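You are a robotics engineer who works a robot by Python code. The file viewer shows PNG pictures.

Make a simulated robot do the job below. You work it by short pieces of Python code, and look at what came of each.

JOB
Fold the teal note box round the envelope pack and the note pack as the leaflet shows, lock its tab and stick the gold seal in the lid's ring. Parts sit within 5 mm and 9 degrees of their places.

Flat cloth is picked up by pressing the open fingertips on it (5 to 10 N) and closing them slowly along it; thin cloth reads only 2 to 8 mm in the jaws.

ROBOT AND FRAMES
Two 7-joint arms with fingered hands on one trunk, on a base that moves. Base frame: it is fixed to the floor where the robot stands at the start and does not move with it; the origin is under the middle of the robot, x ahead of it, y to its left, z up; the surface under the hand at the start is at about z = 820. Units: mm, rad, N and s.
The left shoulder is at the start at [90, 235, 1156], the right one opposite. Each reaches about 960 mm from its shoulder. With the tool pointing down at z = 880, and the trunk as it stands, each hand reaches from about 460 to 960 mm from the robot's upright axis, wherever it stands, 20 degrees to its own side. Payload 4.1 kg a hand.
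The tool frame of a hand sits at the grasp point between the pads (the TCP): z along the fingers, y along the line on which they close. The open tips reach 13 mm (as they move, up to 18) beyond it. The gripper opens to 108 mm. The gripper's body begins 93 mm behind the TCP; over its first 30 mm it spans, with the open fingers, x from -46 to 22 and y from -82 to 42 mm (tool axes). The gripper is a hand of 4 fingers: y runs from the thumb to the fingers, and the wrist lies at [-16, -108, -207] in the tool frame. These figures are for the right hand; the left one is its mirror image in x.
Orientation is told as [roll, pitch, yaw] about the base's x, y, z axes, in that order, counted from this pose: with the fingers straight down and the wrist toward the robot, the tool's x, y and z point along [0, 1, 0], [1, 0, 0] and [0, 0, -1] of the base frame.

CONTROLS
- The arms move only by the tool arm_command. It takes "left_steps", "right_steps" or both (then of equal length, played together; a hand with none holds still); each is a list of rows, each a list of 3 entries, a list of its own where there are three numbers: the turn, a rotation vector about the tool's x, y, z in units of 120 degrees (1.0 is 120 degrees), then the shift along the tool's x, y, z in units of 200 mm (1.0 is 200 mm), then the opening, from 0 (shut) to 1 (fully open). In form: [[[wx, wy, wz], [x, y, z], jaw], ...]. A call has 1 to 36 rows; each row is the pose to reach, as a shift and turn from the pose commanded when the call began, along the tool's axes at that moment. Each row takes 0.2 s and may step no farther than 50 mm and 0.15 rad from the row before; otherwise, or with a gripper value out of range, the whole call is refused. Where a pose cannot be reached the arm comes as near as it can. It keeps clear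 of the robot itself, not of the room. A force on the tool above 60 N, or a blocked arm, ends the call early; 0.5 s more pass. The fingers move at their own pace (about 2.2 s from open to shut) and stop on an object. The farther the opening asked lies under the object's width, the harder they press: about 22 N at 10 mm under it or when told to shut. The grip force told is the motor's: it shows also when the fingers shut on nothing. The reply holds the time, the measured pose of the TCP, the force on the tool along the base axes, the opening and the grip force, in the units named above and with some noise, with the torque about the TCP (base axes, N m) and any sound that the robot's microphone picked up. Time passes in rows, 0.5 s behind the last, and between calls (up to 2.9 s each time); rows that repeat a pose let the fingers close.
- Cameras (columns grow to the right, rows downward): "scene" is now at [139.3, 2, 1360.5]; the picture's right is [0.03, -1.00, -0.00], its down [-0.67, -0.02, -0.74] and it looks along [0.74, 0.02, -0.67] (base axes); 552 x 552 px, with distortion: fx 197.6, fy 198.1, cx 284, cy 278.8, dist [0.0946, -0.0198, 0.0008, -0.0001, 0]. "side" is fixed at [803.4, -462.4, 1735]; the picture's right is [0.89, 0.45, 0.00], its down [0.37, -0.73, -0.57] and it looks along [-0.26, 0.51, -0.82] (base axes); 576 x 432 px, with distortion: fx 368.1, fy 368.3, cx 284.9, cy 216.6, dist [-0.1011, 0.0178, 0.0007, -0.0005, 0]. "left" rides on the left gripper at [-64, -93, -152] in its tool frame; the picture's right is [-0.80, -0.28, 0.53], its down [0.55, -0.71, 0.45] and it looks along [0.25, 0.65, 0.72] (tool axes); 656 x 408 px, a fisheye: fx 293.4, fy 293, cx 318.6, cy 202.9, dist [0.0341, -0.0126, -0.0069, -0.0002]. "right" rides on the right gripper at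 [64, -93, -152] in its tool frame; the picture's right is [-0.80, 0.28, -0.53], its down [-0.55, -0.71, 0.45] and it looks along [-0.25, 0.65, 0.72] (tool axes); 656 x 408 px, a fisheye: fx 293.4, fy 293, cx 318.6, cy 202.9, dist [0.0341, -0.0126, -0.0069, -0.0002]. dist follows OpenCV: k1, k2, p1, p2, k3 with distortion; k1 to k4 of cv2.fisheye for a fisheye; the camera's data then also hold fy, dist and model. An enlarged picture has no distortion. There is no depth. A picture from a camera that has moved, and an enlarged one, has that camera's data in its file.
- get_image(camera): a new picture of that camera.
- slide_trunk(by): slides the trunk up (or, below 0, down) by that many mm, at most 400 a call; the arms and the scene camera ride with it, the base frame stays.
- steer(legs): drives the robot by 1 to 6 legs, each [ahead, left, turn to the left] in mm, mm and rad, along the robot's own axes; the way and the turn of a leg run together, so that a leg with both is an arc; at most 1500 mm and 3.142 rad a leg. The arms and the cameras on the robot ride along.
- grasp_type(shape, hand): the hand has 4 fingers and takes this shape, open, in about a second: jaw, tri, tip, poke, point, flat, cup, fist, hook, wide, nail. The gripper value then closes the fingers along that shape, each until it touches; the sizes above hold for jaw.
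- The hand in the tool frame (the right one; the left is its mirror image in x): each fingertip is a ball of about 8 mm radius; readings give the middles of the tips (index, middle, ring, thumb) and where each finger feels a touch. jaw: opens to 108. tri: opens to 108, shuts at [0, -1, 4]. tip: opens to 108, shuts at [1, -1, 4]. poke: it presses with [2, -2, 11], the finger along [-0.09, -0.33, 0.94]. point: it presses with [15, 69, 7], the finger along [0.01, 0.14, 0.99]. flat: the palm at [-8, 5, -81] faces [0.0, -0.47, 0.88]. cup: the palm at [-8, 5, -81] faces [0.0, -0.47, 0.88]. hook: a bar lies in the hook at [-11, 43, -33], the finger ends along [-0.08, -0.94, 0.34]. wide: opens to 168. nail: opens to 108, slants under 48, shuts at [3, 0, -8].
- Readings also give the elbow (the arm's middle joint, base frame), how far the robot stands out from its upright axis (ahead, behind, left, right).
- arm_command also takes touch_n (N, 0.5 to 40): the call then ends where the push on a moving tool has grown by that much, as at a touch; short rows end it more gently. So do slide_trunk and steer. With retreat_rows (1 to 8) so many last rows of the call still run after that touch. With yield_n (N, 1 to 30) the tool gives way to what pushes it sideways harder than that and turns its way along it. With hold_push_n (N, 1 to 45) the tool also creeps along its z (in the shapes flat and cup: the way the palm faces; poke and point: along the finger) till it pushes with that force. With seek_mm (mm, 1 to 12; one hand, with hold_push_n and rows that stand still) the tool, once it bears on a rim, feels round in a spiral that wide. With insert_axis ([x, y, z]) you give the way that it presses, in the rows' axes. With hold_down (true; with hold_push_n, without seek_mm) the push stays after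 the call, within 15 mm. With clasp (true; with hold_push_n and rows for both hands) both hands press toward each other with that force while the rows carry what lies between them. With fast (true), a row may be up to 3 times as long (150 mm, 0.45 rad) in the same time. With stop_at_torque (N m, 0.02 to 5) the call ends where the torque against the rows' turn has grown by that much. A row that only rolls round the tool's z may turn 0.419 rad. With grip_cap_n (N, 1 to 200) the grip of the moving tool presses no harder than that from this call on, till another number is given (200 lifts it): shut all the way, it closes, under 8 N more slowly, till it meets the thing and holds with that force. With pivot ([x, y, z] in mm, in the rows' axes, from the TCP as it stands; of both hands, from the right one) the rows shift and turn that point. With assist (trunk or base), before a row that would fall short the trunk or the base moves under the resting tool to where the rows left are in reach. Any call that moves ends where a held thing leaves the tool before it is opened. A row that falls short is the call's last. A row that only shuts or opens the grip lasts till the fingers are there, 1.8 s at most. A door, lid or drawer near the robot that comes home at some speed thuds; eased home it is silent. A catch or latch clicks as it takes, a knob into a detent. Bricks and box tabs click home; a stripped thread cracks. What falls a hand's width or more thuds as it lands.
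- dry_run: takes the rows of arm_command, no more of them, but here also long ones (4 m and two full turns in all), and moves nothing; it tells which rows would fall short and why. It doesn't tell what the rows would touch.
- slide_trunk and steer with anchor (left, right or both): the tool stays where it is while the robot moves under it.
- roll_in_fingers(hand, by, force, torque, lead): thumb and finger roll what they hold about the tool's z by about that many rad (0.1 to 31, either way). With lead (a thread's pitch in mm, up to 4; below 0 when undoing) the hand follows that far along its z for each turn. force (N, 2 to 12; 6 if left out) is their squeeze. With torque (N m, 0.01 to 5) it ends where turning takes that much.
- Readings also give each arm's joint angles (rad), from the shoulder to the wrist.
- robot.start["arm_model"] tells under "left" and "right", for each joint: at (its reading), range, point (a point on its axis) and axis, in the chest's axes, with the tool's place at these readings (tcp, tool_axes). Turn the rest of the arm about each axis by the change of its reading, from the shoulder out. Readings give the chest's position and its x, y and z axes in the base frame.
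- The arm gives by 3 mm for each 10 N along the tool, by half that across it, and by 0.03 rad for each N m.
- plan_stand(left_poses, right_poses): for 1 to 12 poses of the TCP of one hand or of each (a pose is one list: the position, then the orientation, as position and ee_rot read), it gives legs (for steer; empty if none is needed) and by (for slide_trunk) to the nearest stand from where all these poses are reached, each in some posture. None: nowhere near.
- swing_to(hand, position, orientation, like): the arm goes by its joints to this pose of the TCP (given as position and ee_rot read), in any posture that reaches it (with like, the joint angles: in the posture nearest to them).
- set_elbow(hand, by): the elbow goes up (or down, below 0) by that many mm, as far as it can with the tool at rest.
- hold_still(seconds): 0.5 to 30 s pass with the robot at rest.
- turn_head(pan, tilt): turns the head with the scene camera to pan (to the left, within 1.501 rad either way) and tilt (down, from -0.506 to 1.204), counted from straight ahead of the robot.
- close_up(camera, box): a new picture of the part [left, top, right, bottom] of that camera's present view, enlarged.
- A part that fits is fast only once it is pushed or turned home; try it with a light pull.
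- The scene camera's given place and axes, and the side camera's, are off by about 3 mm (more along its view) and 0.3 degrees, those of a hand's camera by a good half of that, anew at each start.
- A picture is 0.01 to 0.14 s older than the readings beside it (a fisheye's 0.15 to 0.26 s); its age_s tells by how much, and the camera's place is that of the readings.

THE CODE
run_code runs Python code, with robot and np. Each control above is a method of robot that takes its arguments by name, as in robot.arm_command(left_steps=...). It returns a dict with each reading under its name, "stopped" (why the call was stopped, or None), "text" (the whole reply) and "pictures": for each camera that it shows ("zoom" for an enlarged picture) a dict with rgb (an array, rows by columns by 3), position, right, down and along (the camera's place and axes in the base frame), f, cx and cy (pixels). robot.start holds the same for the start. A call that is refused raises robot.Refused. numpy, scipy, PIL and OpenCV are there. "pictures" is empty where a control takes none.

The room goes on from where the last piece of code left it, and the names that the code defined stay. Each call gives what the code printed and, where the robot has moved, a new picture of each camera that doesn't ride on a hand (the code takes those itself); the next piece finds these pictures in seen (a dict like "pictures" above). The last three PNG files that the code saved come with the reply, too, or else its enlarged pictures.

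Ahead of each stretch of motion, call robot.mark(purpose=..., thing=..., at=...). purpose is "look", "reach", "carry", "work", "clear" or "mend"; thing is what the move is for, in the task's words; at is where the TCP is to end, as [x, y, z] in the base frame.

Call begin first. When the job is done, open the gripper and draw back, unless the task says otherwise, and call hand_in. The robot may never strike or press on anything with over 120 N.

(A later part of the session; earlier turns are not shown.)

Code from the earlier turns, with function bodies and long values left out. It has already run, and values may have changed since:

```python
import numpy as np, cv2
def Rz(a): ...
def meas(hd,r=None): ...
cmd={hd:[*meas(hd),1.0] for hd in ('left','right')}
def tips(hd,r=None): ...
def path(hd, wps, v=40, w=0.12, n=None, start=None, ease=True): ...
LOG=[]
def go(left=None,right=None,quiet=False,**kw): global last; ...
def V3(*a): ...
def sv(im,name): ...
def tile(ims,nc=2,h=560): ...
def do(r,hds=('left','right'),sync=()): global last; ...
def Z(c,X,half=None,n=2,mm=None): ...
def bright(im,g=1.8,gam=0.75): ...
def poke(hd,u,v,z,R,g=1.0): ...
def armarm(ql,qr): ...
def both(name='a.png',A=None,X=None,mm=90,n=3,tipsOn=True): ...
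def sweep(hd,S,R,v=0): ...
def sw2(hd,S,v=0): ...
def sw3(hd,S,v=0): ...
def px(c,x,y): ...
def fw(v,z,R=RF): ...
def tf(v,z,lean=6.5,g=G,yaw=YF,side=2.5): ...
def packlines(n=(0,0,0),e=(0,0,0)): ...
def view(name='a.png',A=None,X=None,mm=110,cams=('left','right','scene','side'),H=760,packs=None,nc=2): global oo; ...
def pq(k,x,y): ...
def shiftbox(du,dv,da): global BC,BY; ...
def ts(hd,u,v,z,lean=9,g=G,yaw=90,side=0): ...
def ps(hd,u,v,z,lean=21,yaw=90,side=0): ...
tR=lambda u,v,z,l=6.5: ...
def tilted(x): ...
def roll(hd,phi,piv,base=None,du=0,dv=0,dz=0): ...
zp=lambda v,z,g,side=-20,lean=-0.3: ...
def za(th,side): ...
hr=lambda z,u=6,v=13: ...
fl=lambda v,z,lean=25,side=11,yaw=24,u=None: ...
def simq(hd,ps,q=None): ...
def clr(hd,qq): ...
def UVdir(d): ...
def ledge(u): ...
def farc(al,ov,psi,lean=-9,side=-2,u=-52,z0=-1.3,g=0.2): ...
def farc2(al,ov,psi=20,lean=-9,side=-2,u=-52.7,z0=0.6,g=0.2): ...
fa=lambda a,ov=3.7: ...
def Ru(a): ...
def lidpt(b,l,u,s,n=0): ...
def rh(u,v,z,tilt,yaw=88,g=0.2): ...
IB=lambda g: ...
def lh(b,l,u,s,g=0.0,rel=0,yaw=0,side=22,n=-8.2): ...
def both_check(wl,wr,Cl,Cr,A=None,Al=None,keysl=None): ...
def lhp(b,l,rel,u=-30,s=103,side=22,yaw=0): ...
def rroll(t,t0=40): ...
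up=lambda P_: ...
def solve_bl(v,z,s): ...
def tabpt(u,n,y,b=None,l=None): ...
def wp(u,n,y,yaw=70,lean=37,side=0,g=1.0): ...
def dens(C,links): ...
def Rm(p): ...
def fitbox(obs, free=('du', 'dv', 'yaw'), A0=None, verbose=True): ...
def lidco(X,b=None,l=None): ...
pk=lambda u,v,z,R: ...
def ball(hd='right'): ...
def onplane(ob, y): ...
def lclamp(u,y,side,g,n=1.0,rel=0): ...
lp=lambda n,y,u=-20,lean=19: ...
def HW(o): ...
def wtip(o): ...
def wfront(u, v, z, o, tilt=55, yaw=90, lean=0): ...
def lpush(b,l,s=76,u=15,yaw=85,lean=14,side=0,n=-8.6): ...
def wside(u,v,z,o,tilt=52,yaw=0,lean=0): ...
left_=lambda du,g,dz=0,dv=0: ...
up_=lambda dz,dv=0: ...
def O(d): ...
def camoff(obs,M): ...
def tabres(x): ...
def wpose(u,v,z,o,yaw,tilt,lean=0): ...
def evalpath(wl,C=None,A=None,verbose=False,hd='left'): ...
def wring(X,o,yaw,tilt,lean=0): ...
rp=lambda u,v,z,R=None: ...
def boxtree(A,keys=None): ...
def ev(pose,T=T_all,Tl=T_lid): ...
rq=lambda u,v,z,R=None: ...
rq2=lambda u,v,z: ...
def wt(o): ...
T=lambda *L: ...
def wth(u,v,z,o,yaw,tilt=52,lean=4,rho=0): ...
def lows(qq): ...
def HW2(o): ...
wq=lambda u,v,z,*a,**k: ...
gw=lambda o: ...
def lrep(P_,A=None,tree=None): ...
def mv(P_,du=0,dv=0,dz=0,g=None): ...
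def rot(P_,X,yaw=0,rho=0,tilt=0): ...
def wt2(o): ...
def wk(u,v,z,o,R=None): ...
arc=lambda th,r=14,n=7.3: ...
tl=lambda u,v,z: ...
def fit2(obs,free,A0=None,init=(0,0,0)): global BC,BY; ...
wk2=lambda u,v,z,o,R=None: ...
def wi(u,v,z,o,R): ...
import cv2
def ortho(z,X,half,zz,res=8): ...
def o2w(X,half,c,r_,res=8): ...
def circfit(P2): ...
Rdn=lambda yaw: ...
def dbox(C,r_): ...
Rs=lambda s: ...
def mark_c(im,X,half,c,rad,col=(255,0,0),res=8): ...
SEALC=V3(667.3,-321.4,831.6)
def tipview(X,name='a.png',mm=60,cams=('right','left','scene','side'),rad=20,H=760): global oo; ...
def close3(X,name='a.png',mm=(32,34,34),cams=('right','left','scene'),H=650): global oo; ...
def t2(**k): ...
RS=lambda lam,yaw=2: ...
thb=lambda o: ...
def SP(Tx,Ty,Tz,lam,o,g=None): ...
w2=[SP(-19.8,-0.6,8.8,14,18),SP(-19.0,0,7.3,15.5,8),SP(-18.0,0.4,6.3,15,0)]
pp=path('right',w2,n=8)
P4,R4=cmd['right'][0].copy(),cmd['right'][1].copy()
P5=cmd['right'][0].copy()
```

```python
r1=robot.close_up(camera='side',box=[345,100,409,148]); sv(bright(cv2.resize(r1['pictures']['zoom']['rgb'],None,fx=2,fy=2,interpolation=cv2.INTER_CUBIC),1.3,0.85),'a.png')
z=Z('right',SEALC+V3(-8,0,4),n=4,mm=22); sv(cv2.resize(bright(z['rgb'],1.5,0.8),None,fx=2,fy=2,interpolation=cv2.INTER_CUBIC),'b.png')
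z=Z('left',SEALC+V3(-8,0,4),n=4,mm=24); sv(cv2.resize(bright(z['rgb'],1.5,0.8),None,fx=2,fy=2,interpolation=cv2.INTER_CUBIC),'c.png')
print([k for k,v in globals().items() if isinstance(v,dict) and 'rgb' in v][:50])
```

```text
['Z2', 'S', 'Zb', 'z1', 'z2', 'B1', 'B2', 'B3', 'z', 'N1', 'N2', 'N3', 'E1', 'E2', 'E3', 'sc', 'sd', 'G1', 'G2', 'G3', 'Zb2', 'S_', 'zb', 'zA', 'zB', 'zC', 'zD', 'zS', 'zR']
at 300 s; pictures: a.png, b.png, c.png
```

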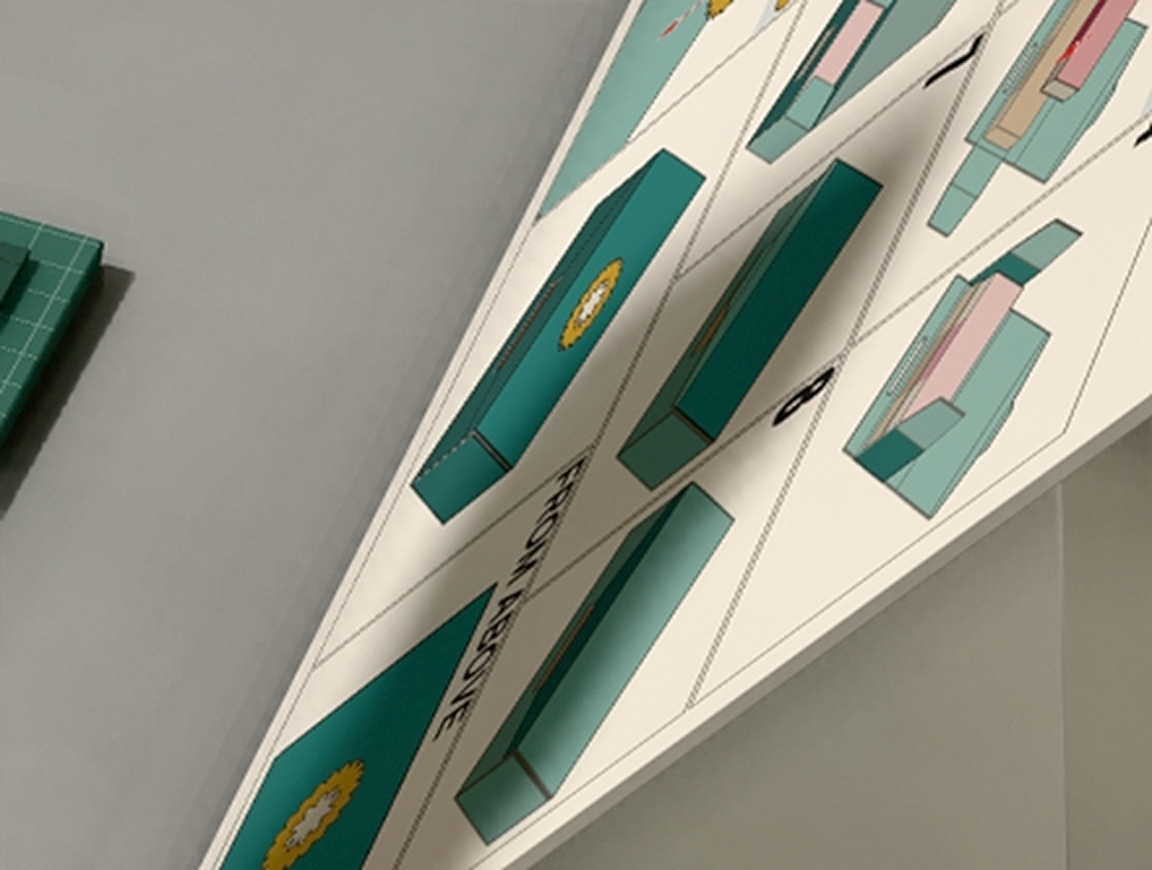

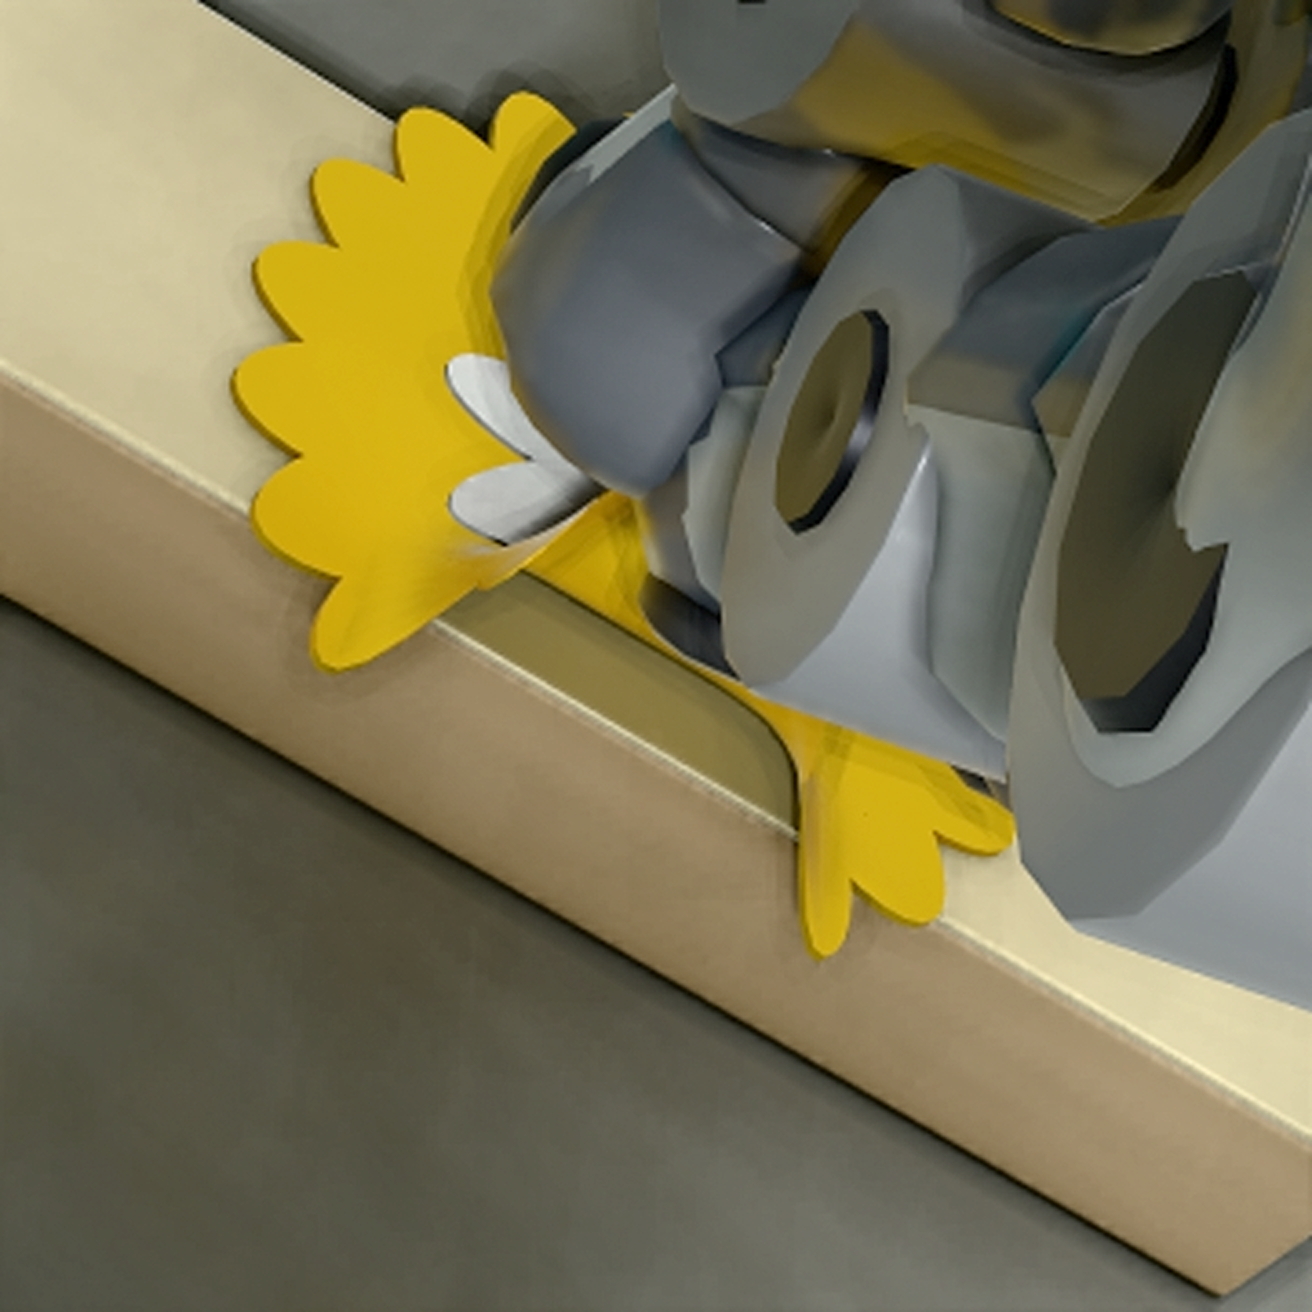

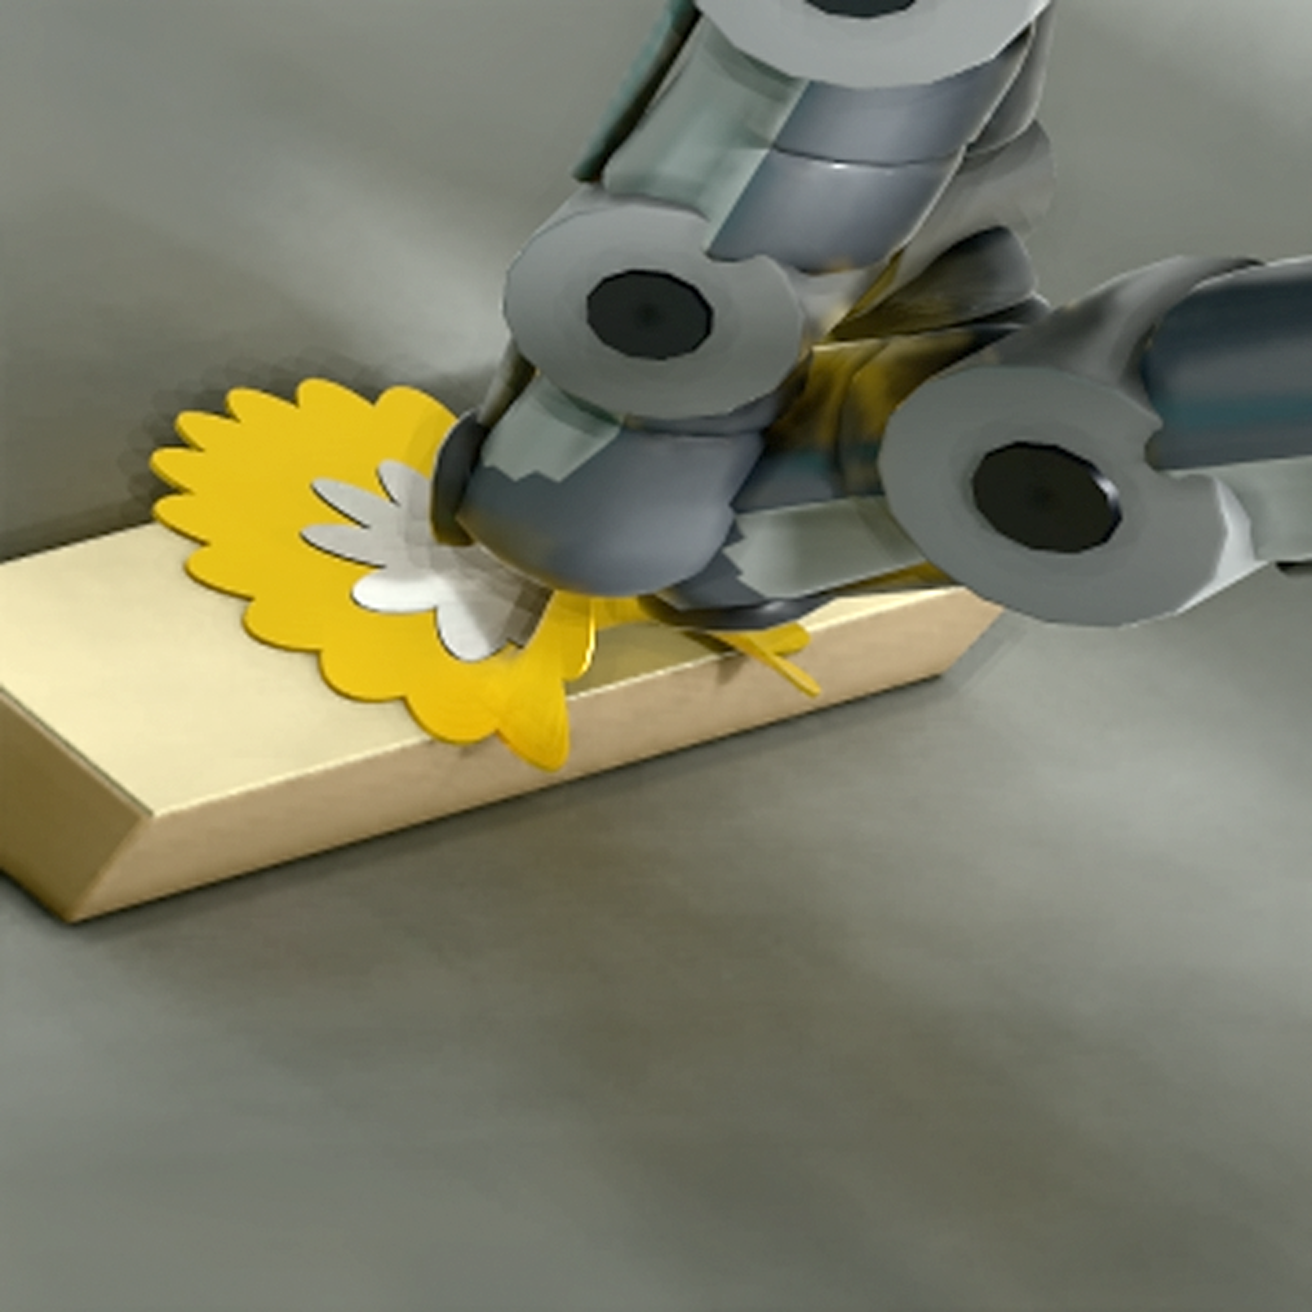

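```python
robot.mark(purpose='mend',thing='gold seal',at=cmd['right'][0].round(1).tolist())
r=do(robot.grasp_type(shape='tip',hand='right'),hds=('right',)); cmd['right'][2]=1.0
print(((tips('right')-SEALC)@Rz(2)).round(1))
close3(SEALC+V3(-2,0,4),cams=('right','left'),mm=(34,36),H=900)
```

```text
t 301.3 stopped: None
right p [661.4, -322.2, 854.4] rpy [  0.5 -15.2   1.9] F [-0.5, 0.9, -0.2] open 103.3 grip 0.1 elb [418.8, -655.3, 1131.4]
   tips [[1.4, 58.1, 3.3], [-10.0, -4.3, -49.8], [-27.6, -6.8, -60.3], [-6.7, -56.8, 3.2]] err [ 0.6 -0.6  0. ] 0.48 q [1.047, 1.353, -1.653, 2.433, 0.044, -1.23, 1.878]
[[ 51.    0.7  34.8]
 [-23.1 -11.   69.7]
 [-28.3 -28.6  79. ]
 [-59.9  -7.2   4.8]]
at 301 s; pictures: scene, side, a.png
```

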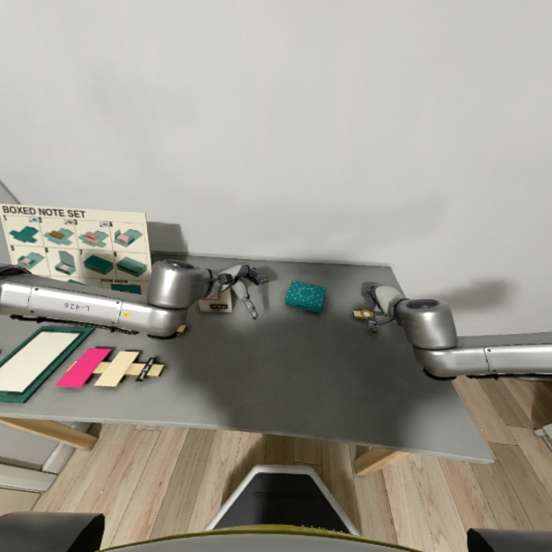

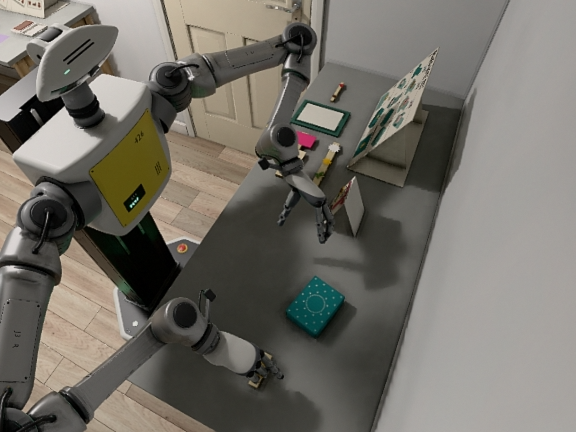

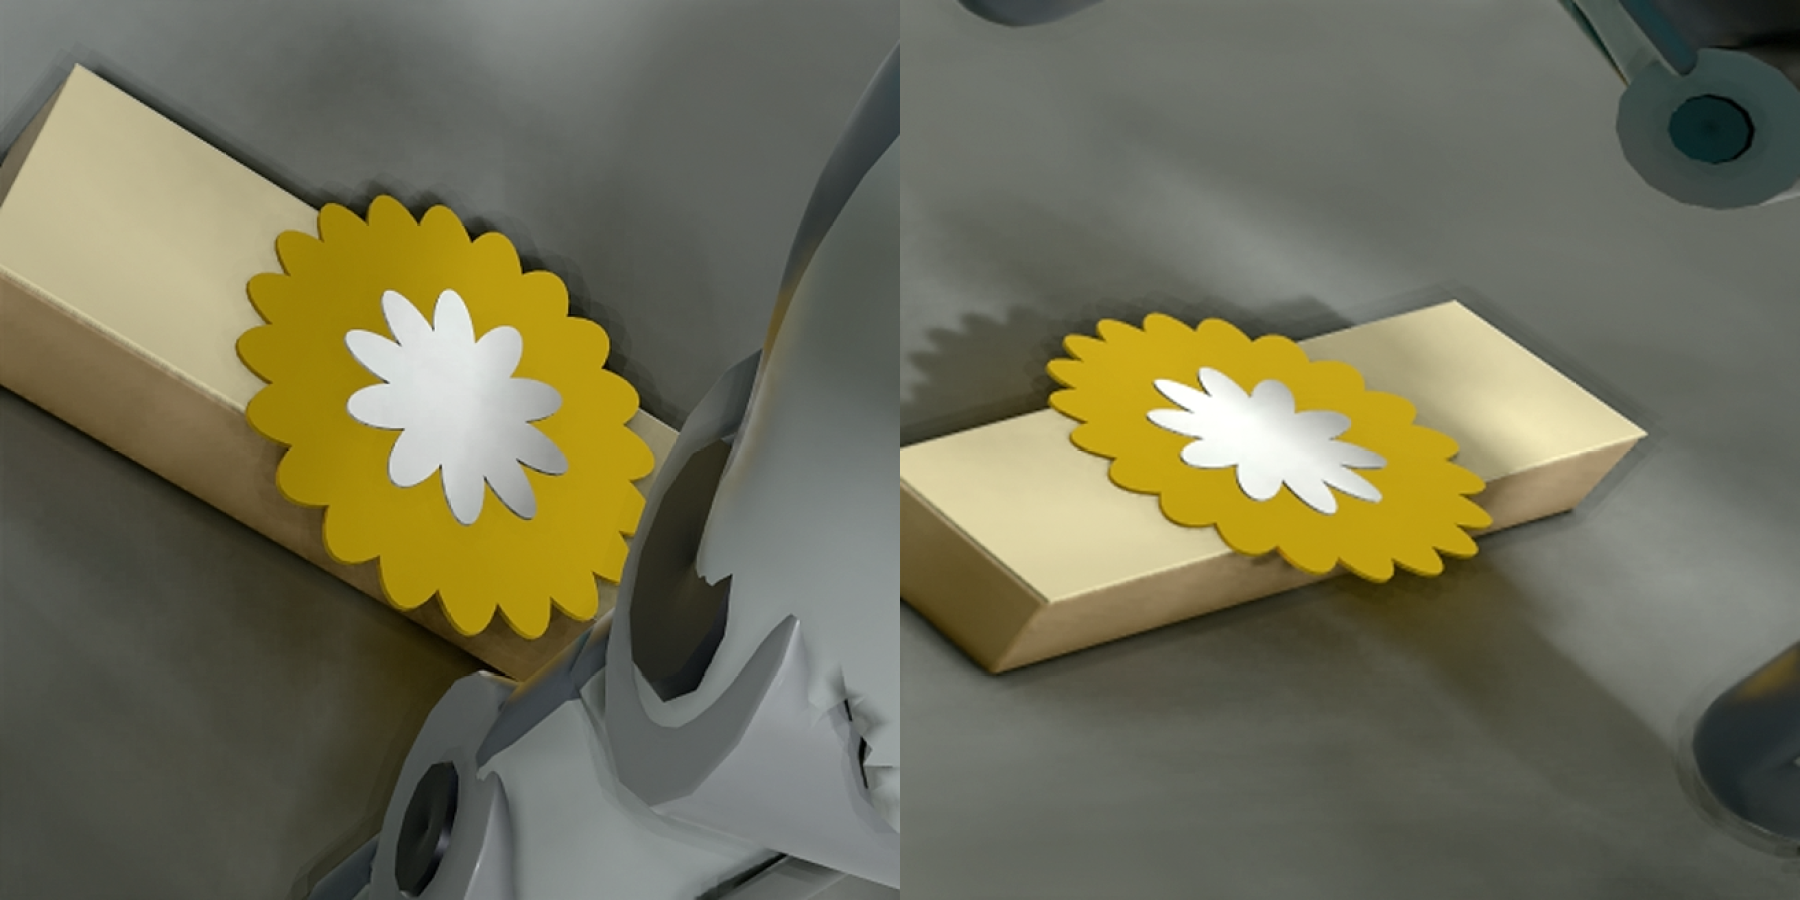

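```python
thb=lambda o: V3(np.interp(o,[0,25,55,103],[1.2,-1.5,-3.2,-6.7]),-(o/2+8.0),2.7)
ERR=V3(0.5,-0.5,1.2)
wA=[SP(-42,-2,4,15,58),SP(-33,0,1.0,15,40),SP(-28.3,0,0.8,15,32),SP(-25.7,0,2.4,15,27)]
pp=path('right',wA[:1],n=5,ease=False); pp+=path('right',wA[1:],n=7,start=list(pp[-1]),ease=False)
robot.mark(purpose='reach',thing='gold seal',at=wA[-1][0].round(1).tolist())
r=go(right=pp,grip_cap_n=10)
print(((tips('right')-SEALC)@Rz(2)).round(1))
close3(SEALC+V3(-6,0,4),cams=('right','left'),mm=(34,36),H=900)
```

```text
t 304.3 stopped: None
right p [661.1, -319.9, 840.5] rpy [  0.5 -15.1   1.9] F [0.1, 0.8, -0.3] open 26.2 grip 0.1 elb [419.3, -652.6, 1128.1]
   tips [[0.2, 22.7, 5.3], [-9.1, -5.0, -52.2], [-27.6, -6.8, -60.3], [-1.1, -23.7, 4.4]] err [-0.  -0.4 -0.5] 0.46 q [1.047, 1.332, -1.686, 2.412, 0.014, -1.229, 1.902]
  > right joints allow a turn about the tool's z of: [1.222, -6.109]
[[ 17.2   1.9   9.7]
 [-24.6  -7.8  57.9]
 [-28.4 -26.3  65.1]
 [-27.9   0.7  -1.5]]
at 304 s; pictures: scene, side, a.png
```

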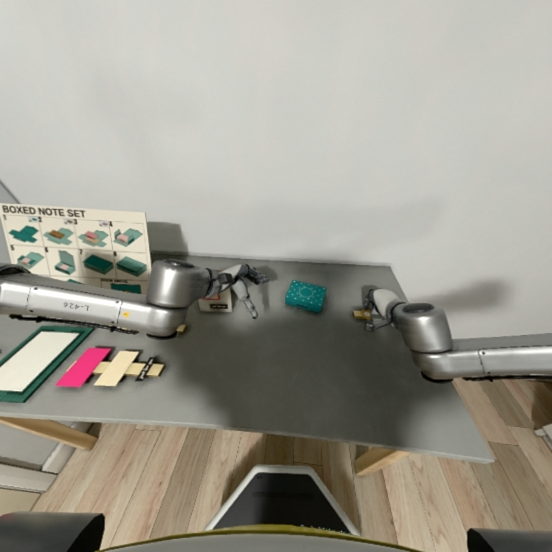

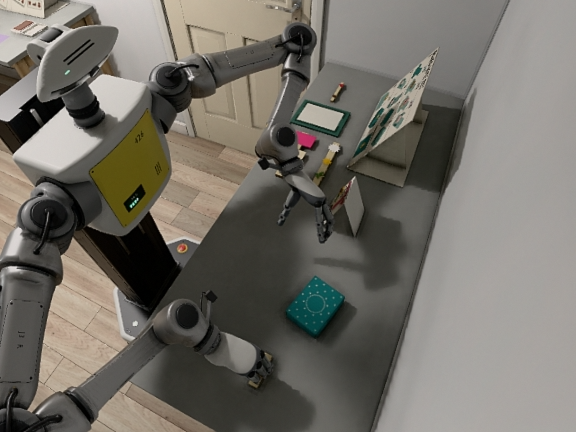

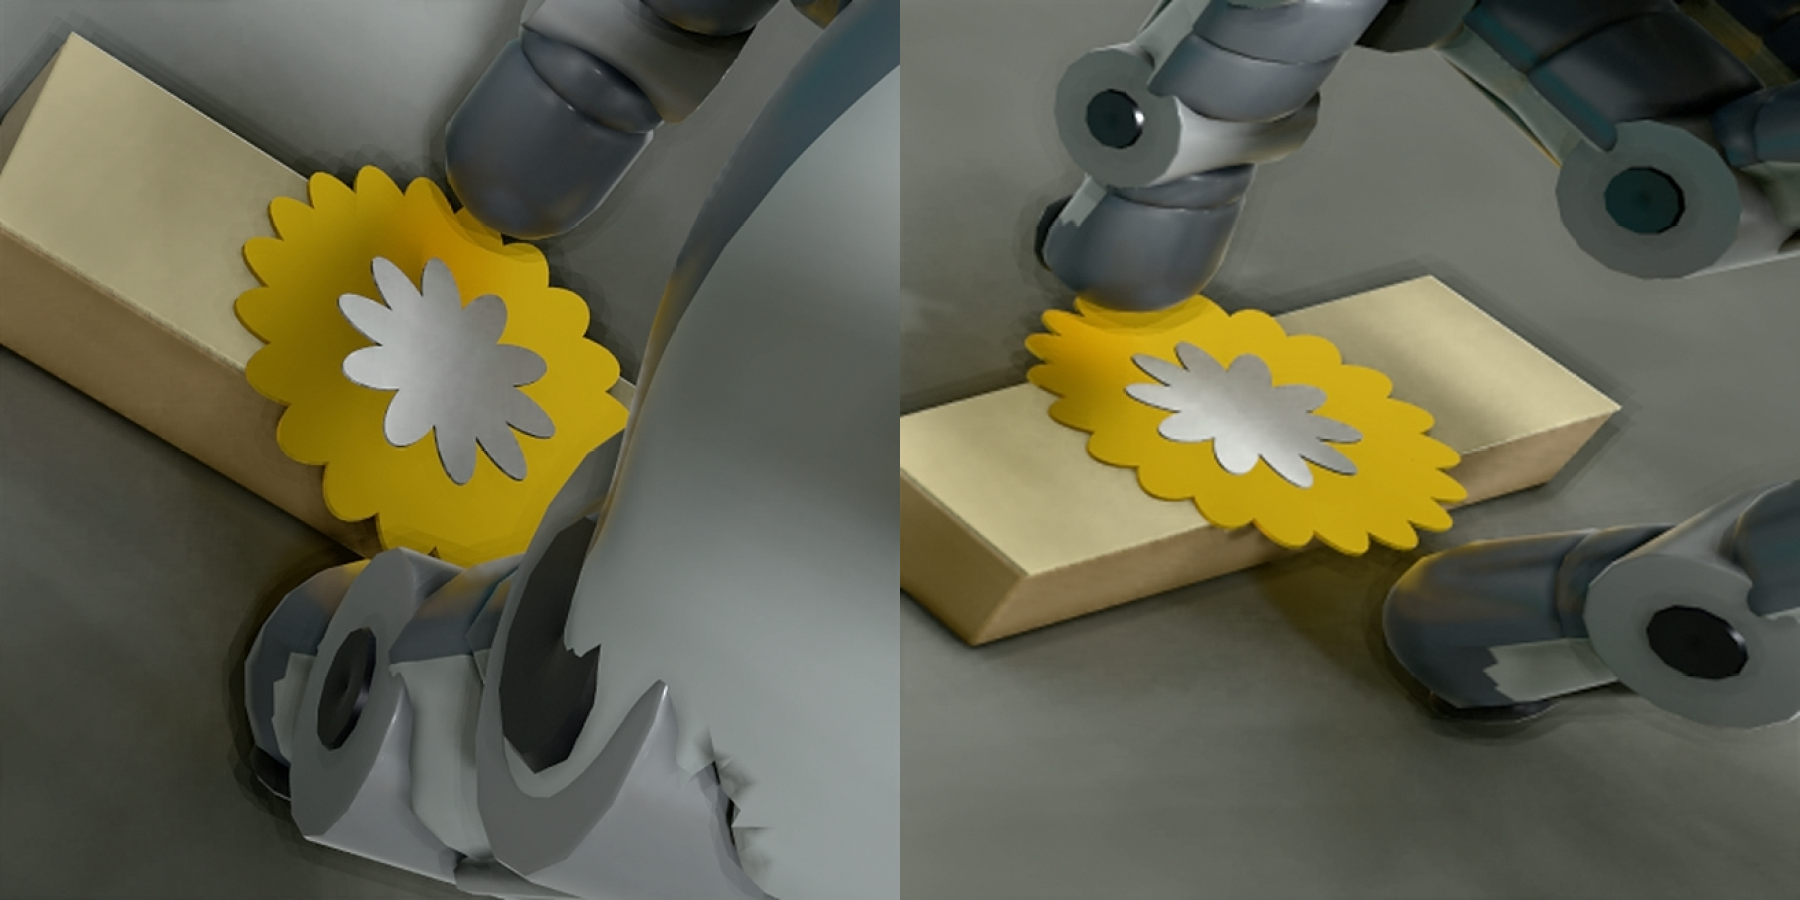

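```python
ERR=V3(0.1,-0.5,0.0)
TP=lambda x,y,z,lam,o: (SEALC+Rz(2)@V3(x,y,z)-ERR,RS(lam),o/108)
wB=[TP(-4.8,1.0,10.6,15,22),TP(-5.0,0,12.3,14,15),TP(-7.2,-0.5,13.0,13,7),TP(-9.3,-0.8,12.6,12,0)]
pp=path('right',wB,n=8,ease=False)
robot.mark(purpose='reach',thing='gold seal',at=wB[-1][0].round(1).tolist())
r=go(right=pp+[pp[-1]]*1,grip_cap_n=10)
print(((tips('right')-SEALC)@Rz(2)).round(1),((meas('right')[0]-SEALC)@Rz(2)).round(1))
close3(SEALC+V3(-6,0,6),cams=('right','left'),mm=(30,32),H=900)
```

```text
t 306.6 stopped: None
right p [658.5, -322.5, 844.4] rpy [  0.3 -12.1   2.1] F [0.9, 1.0, 0.9] open 9.2 grip 10.5 elb [420.9, -651.4, 1134.8]
   tips [[1.6, 5.7, 1.7], [-9.2, -3.0, -62.6], [-26.6, -5.5, -70.9], [1.2, -6.5, 0.8]] err [ 0.6 -0.5  0.2] 0.34 q [1.077, 1.349, -1.677, 2.426, 0.105, -1.208, 1.869]
  > right_touch: [[1.9, 0.4, 1.9], -, -, [1.6, -0.9, 0.6]]
  > right joints allow a turn about the tool's z of: [1.222, -6.283]
[[ -2.9   0.8  12.3]
 [-24.9 -10.3  73.3]
 [-29.1 -27.8  80.8]
 [-15.    0.4  10.7]] [-8.8 -0.8 12.8]
at 307 s; pictures: scene, side, a.png
```

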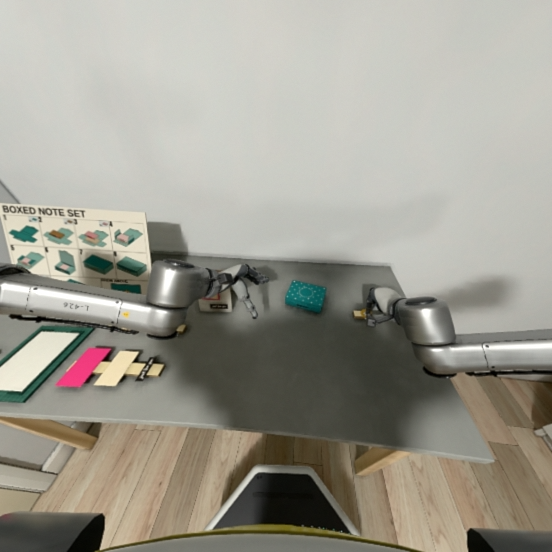

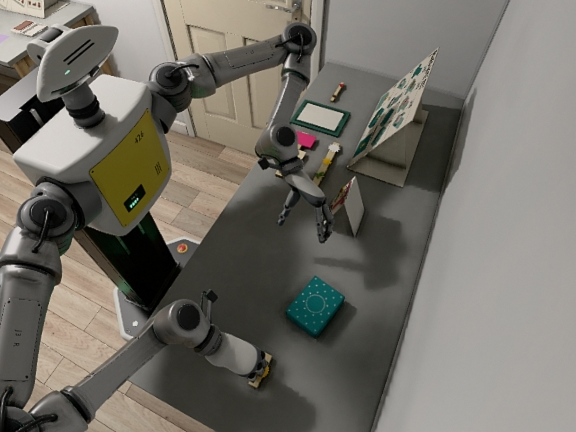

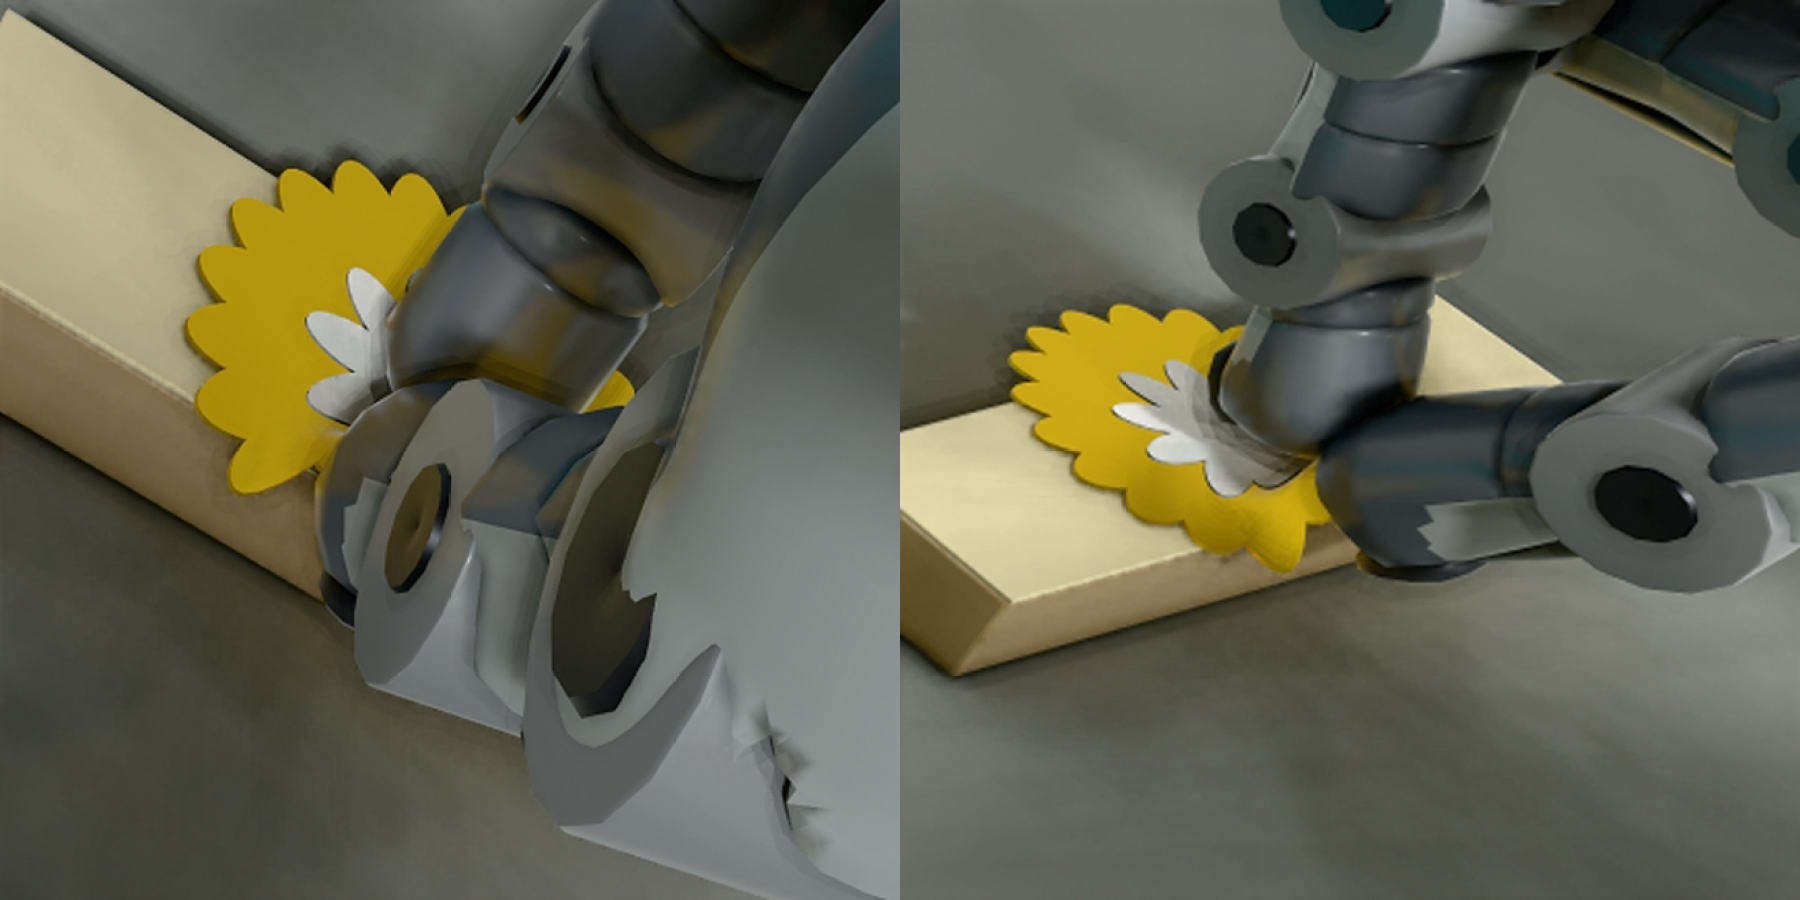

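```python
wC=[TP(-9.4,-0.9,12.4,12,15),TP(-9.5,-1.0,11.6,12,15),TP(-9.6,-1.1,10.6,12,15),TP(-9.7,-1.2,10.0,12,0),TP(-9.7,-1.2,9.8,12,0)]
robot.mark(purpose='reach',thing='gold seal',at=wC[-1][0].round(1).tolist())
r=go(right=wC,grip_cap_n=12)
print(((tips('right')-SEALC)@Rz(2)).round(1),((meas('right')[0]-SEALC)@Rz(2)).round(1))
close3(SEALC+V3(-6,0,6),cams=('right','left'),mm=(30,32),H=900)
```

```text
t 308.9 stopped: None
right p [660.0, -324.4, 843.1] rpy [  0.2 -12.4   1.9] F [3.1, -1.4, 5.9] open 0.0 grip 11.6 elb [418.6, -652.9, 1136.1]
   tips [[4.0, 3.4, 3.0], [-10.1, -3.6, -55.5], [-27.7, -8.3, -63.8], [0.6, -10.1, 2.0]] err [ 2.5 -2.   1.7] 0.44 q [1.072, 1.349, -1.677, 2.423, 0.096, -1.208, 1.871]
  > right_touch: [[6.6, 3.0, 9.4], -, -, [-0.4, -6.9, 4.2]]
  > right joints allow a turn about the tool's z of: [1.222, -6.283]
[[ -3.4   1.3   9.3]
 [-22.8 -13.1  64.9]
 [-29.2 -30.7  71.9]
 [-16.8  -2.1   7.4]] [-7.4 -2.7 11.5]
at 309 s; pictures: scene, side, a.png
```

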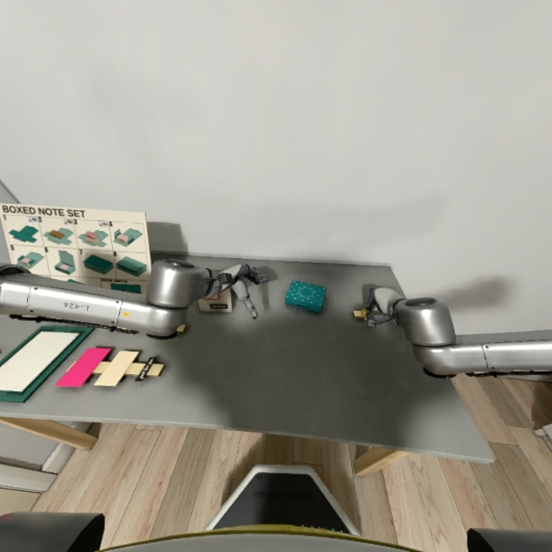

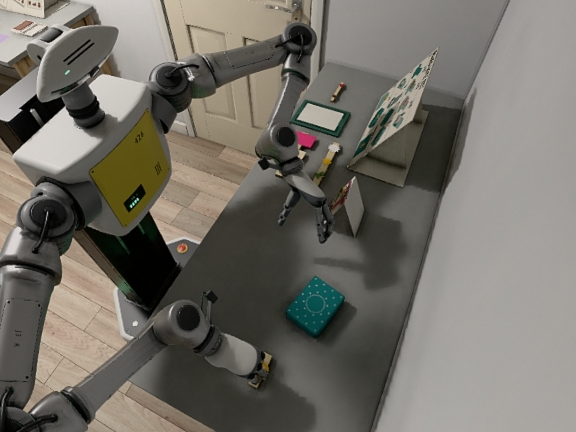

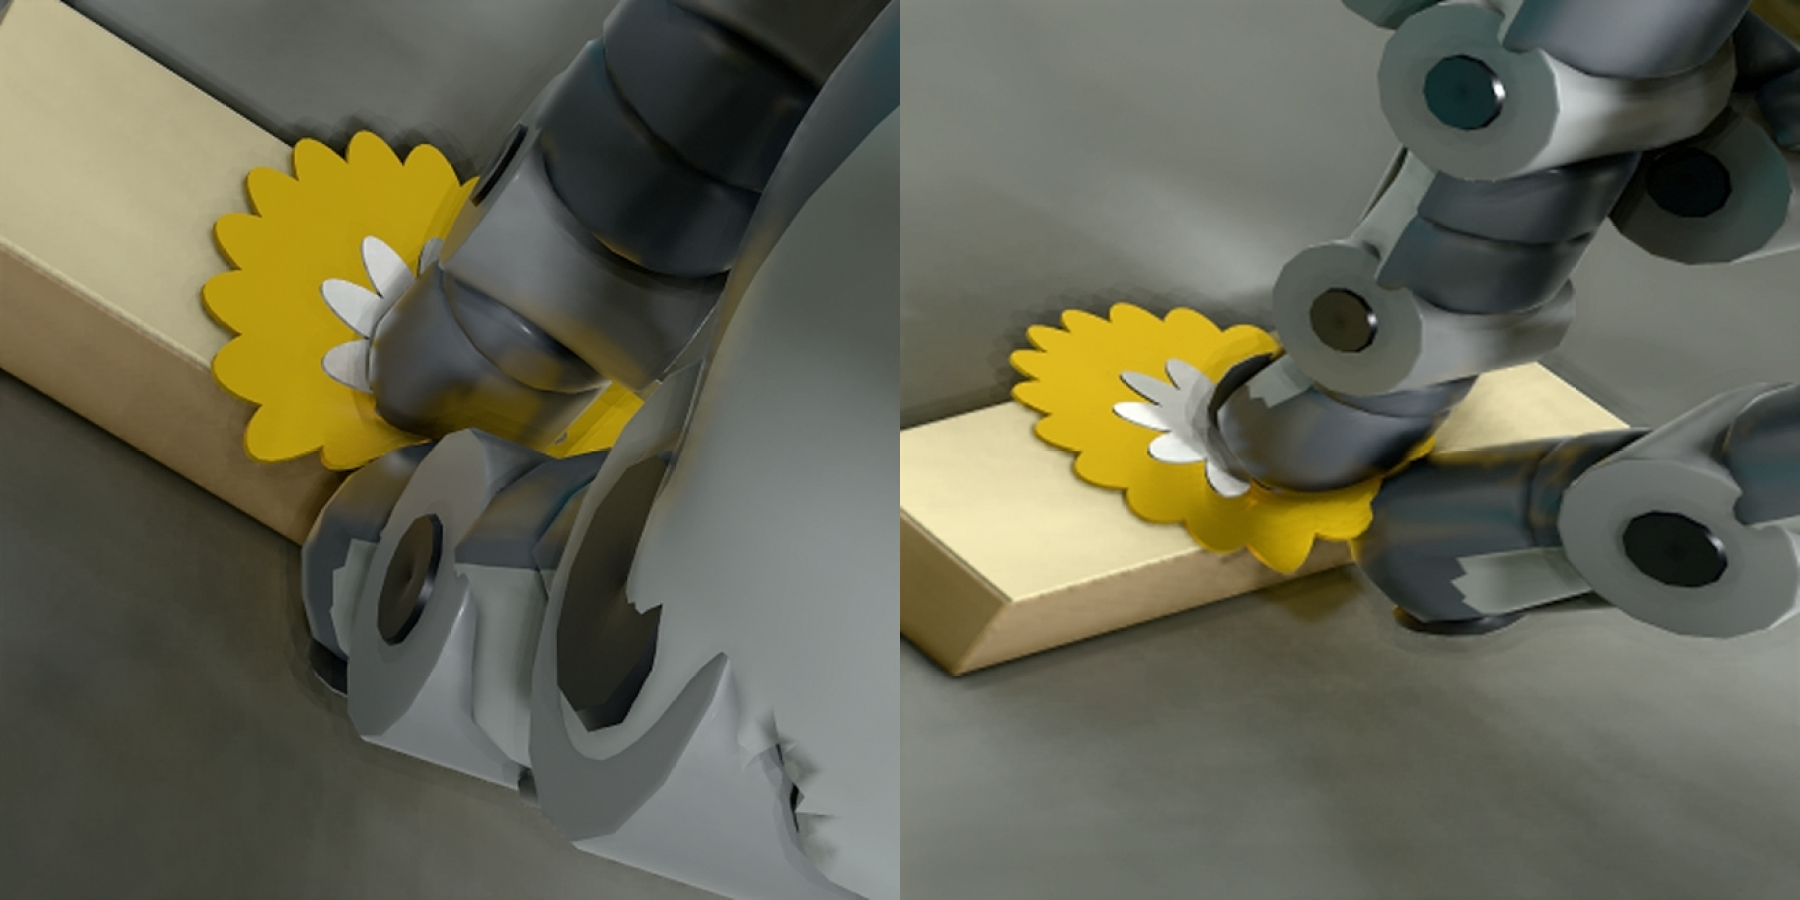

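```python
P6,R6=cmd['right'][0].copy(),cmd['right'][1].copy()
robot.mark(purpose='work',thing='gold seal',at=(P6+V3(9,0,36)).round(1).tolist())
r=go(right=[(P6+V3(dx,0,dz),R6,0) for dx,dz in ((0.5,2),(1,5.5),(1.8,10),(2.8,15),(4.2,21),(6.3,28),(9,36))],grip_cap_n=20)
print(((tips('right')-SEALC)@Rz(2)).round(1),((meas('right')[0]-SEALC)@Rz(2)).round(1))
close3(SEALC+V3(0,0,20),cams=('right','left'),mm=(45,45),H=900)
```

```text
t 311.1 stopped: stopped in row 7 (right hand): the held thing left the tool; the commanded pose is now the measured one
right p [668.2, -324.0, 874.9] rpy [  0.4 -12.3   2. ] F [-0.6, 0.1, 0.0] open 0.0 grip 20.2 elb [417.7, -657.0, 1154.9]
   tips [[6.8, -5.4, 1.7], [-9.1, -3.5, -61.3], [-27.6, -5.0, -68.3], [1.5, -8.4, 2.8]] err [0. 0. 0.] 0.0 q [1.131, 1.384, -1.635, 2.45, 0.199, -1.203, 1.827]
  > right joints allow a turn about the tool's z of: [1.222, -1.222]
  > stopped in row 7 (right hand): the held thing left the tool; the commanded pose is now the measured one
[[ -4.1   4.2  40.5]
 [-15.6 -12.2 102.4]
 [-18.5 -30.7 108.8]
 [ -6.8  -1.1  38.8]] [ 0.8 -2.6 43.3]
at 311 s; pictures: scene, side, a.png
```

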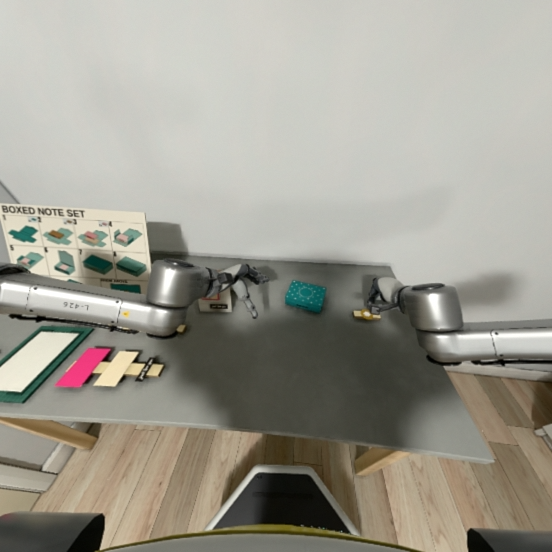

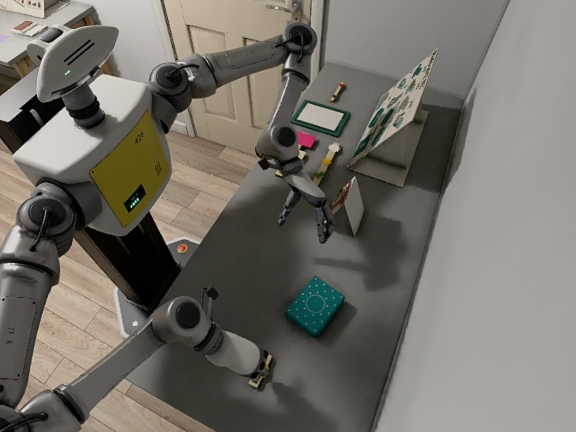

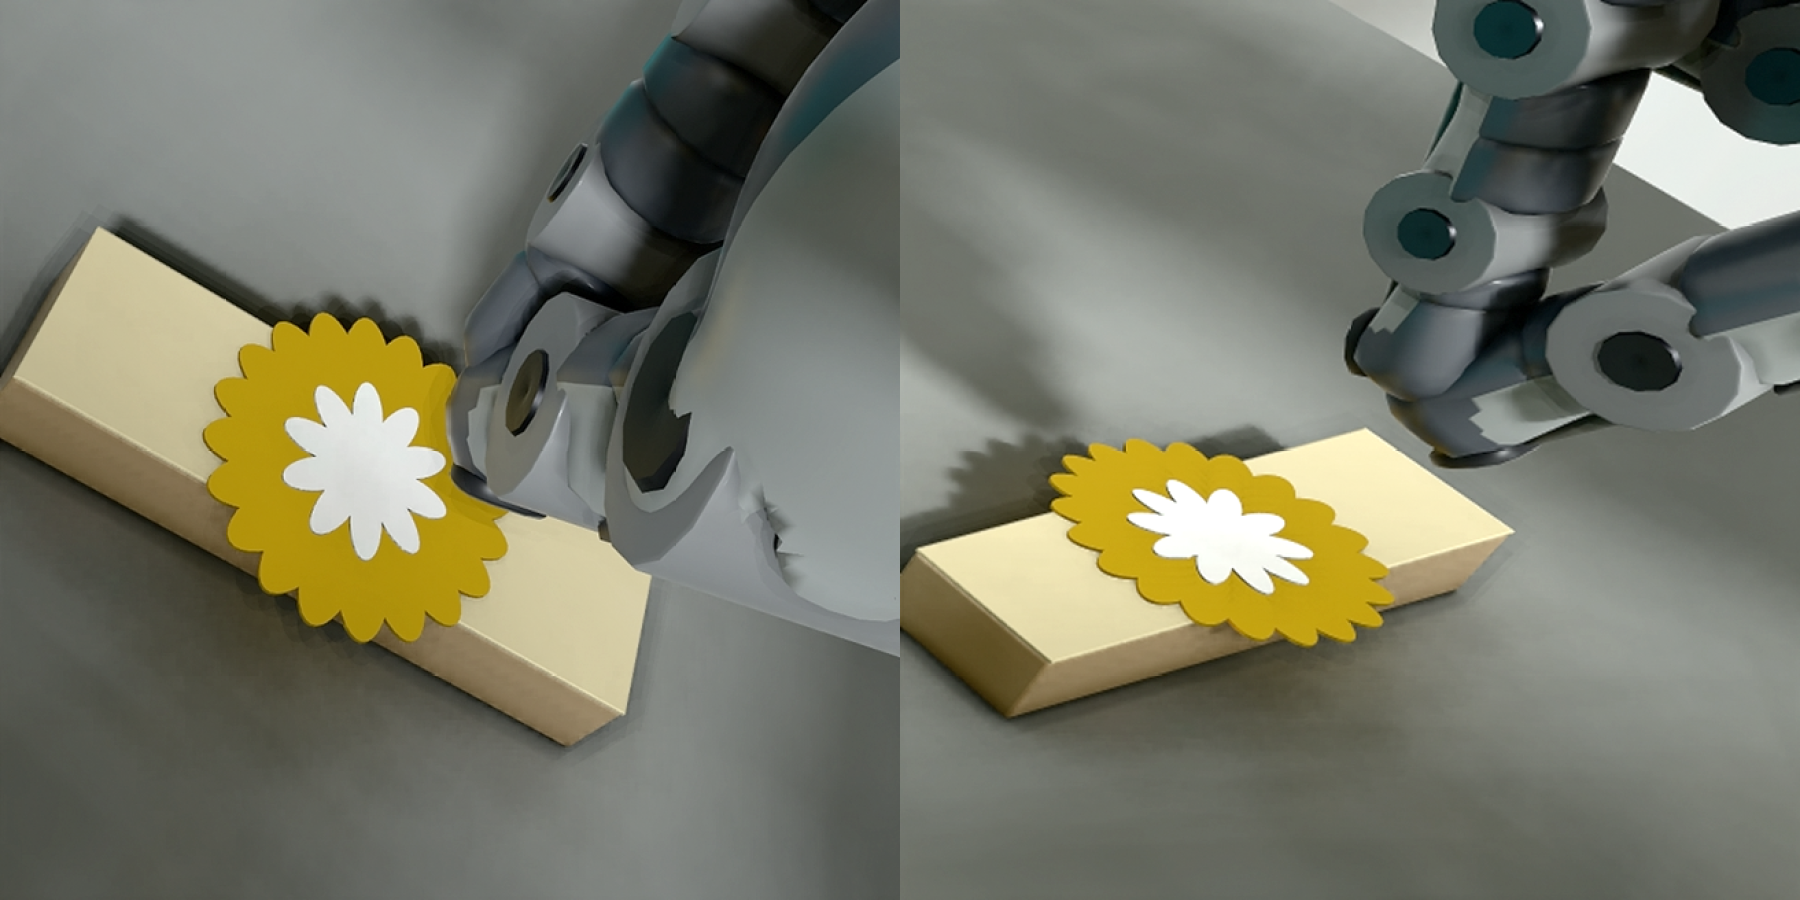

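```python
close3(SEALC+V3(-2,0,4),cams=('right','left'),mm=(34,36),H=900)
ims=[]
for c in ('right','left','scene'):
    z=Z(c,SEALC,n=3,mm=55); z['rgb']=bright(z['rgb'],1.3,0.85)
    o=ortho(z,SEALC,45,SEALC[2]); ims.append(mark_c(o.copy(),SEALC,45,SEALC,20))
sv(tile(ims,3,650),'b.png')
for r_ in LOG[-12:]:
    print(r_['time_s'],[l for l in r_['text'].split('\n') if 'heard' in l or 'sound' in l])
```

```text
291.5 []
292.8 []
293.4 []
294.9 []
297.4 []
298.9 []
300.4 []
301.3 []
304.3 []
306.6 []
308.9 []
311.1 []
at 311 s; pictures: a.png, b.png
```

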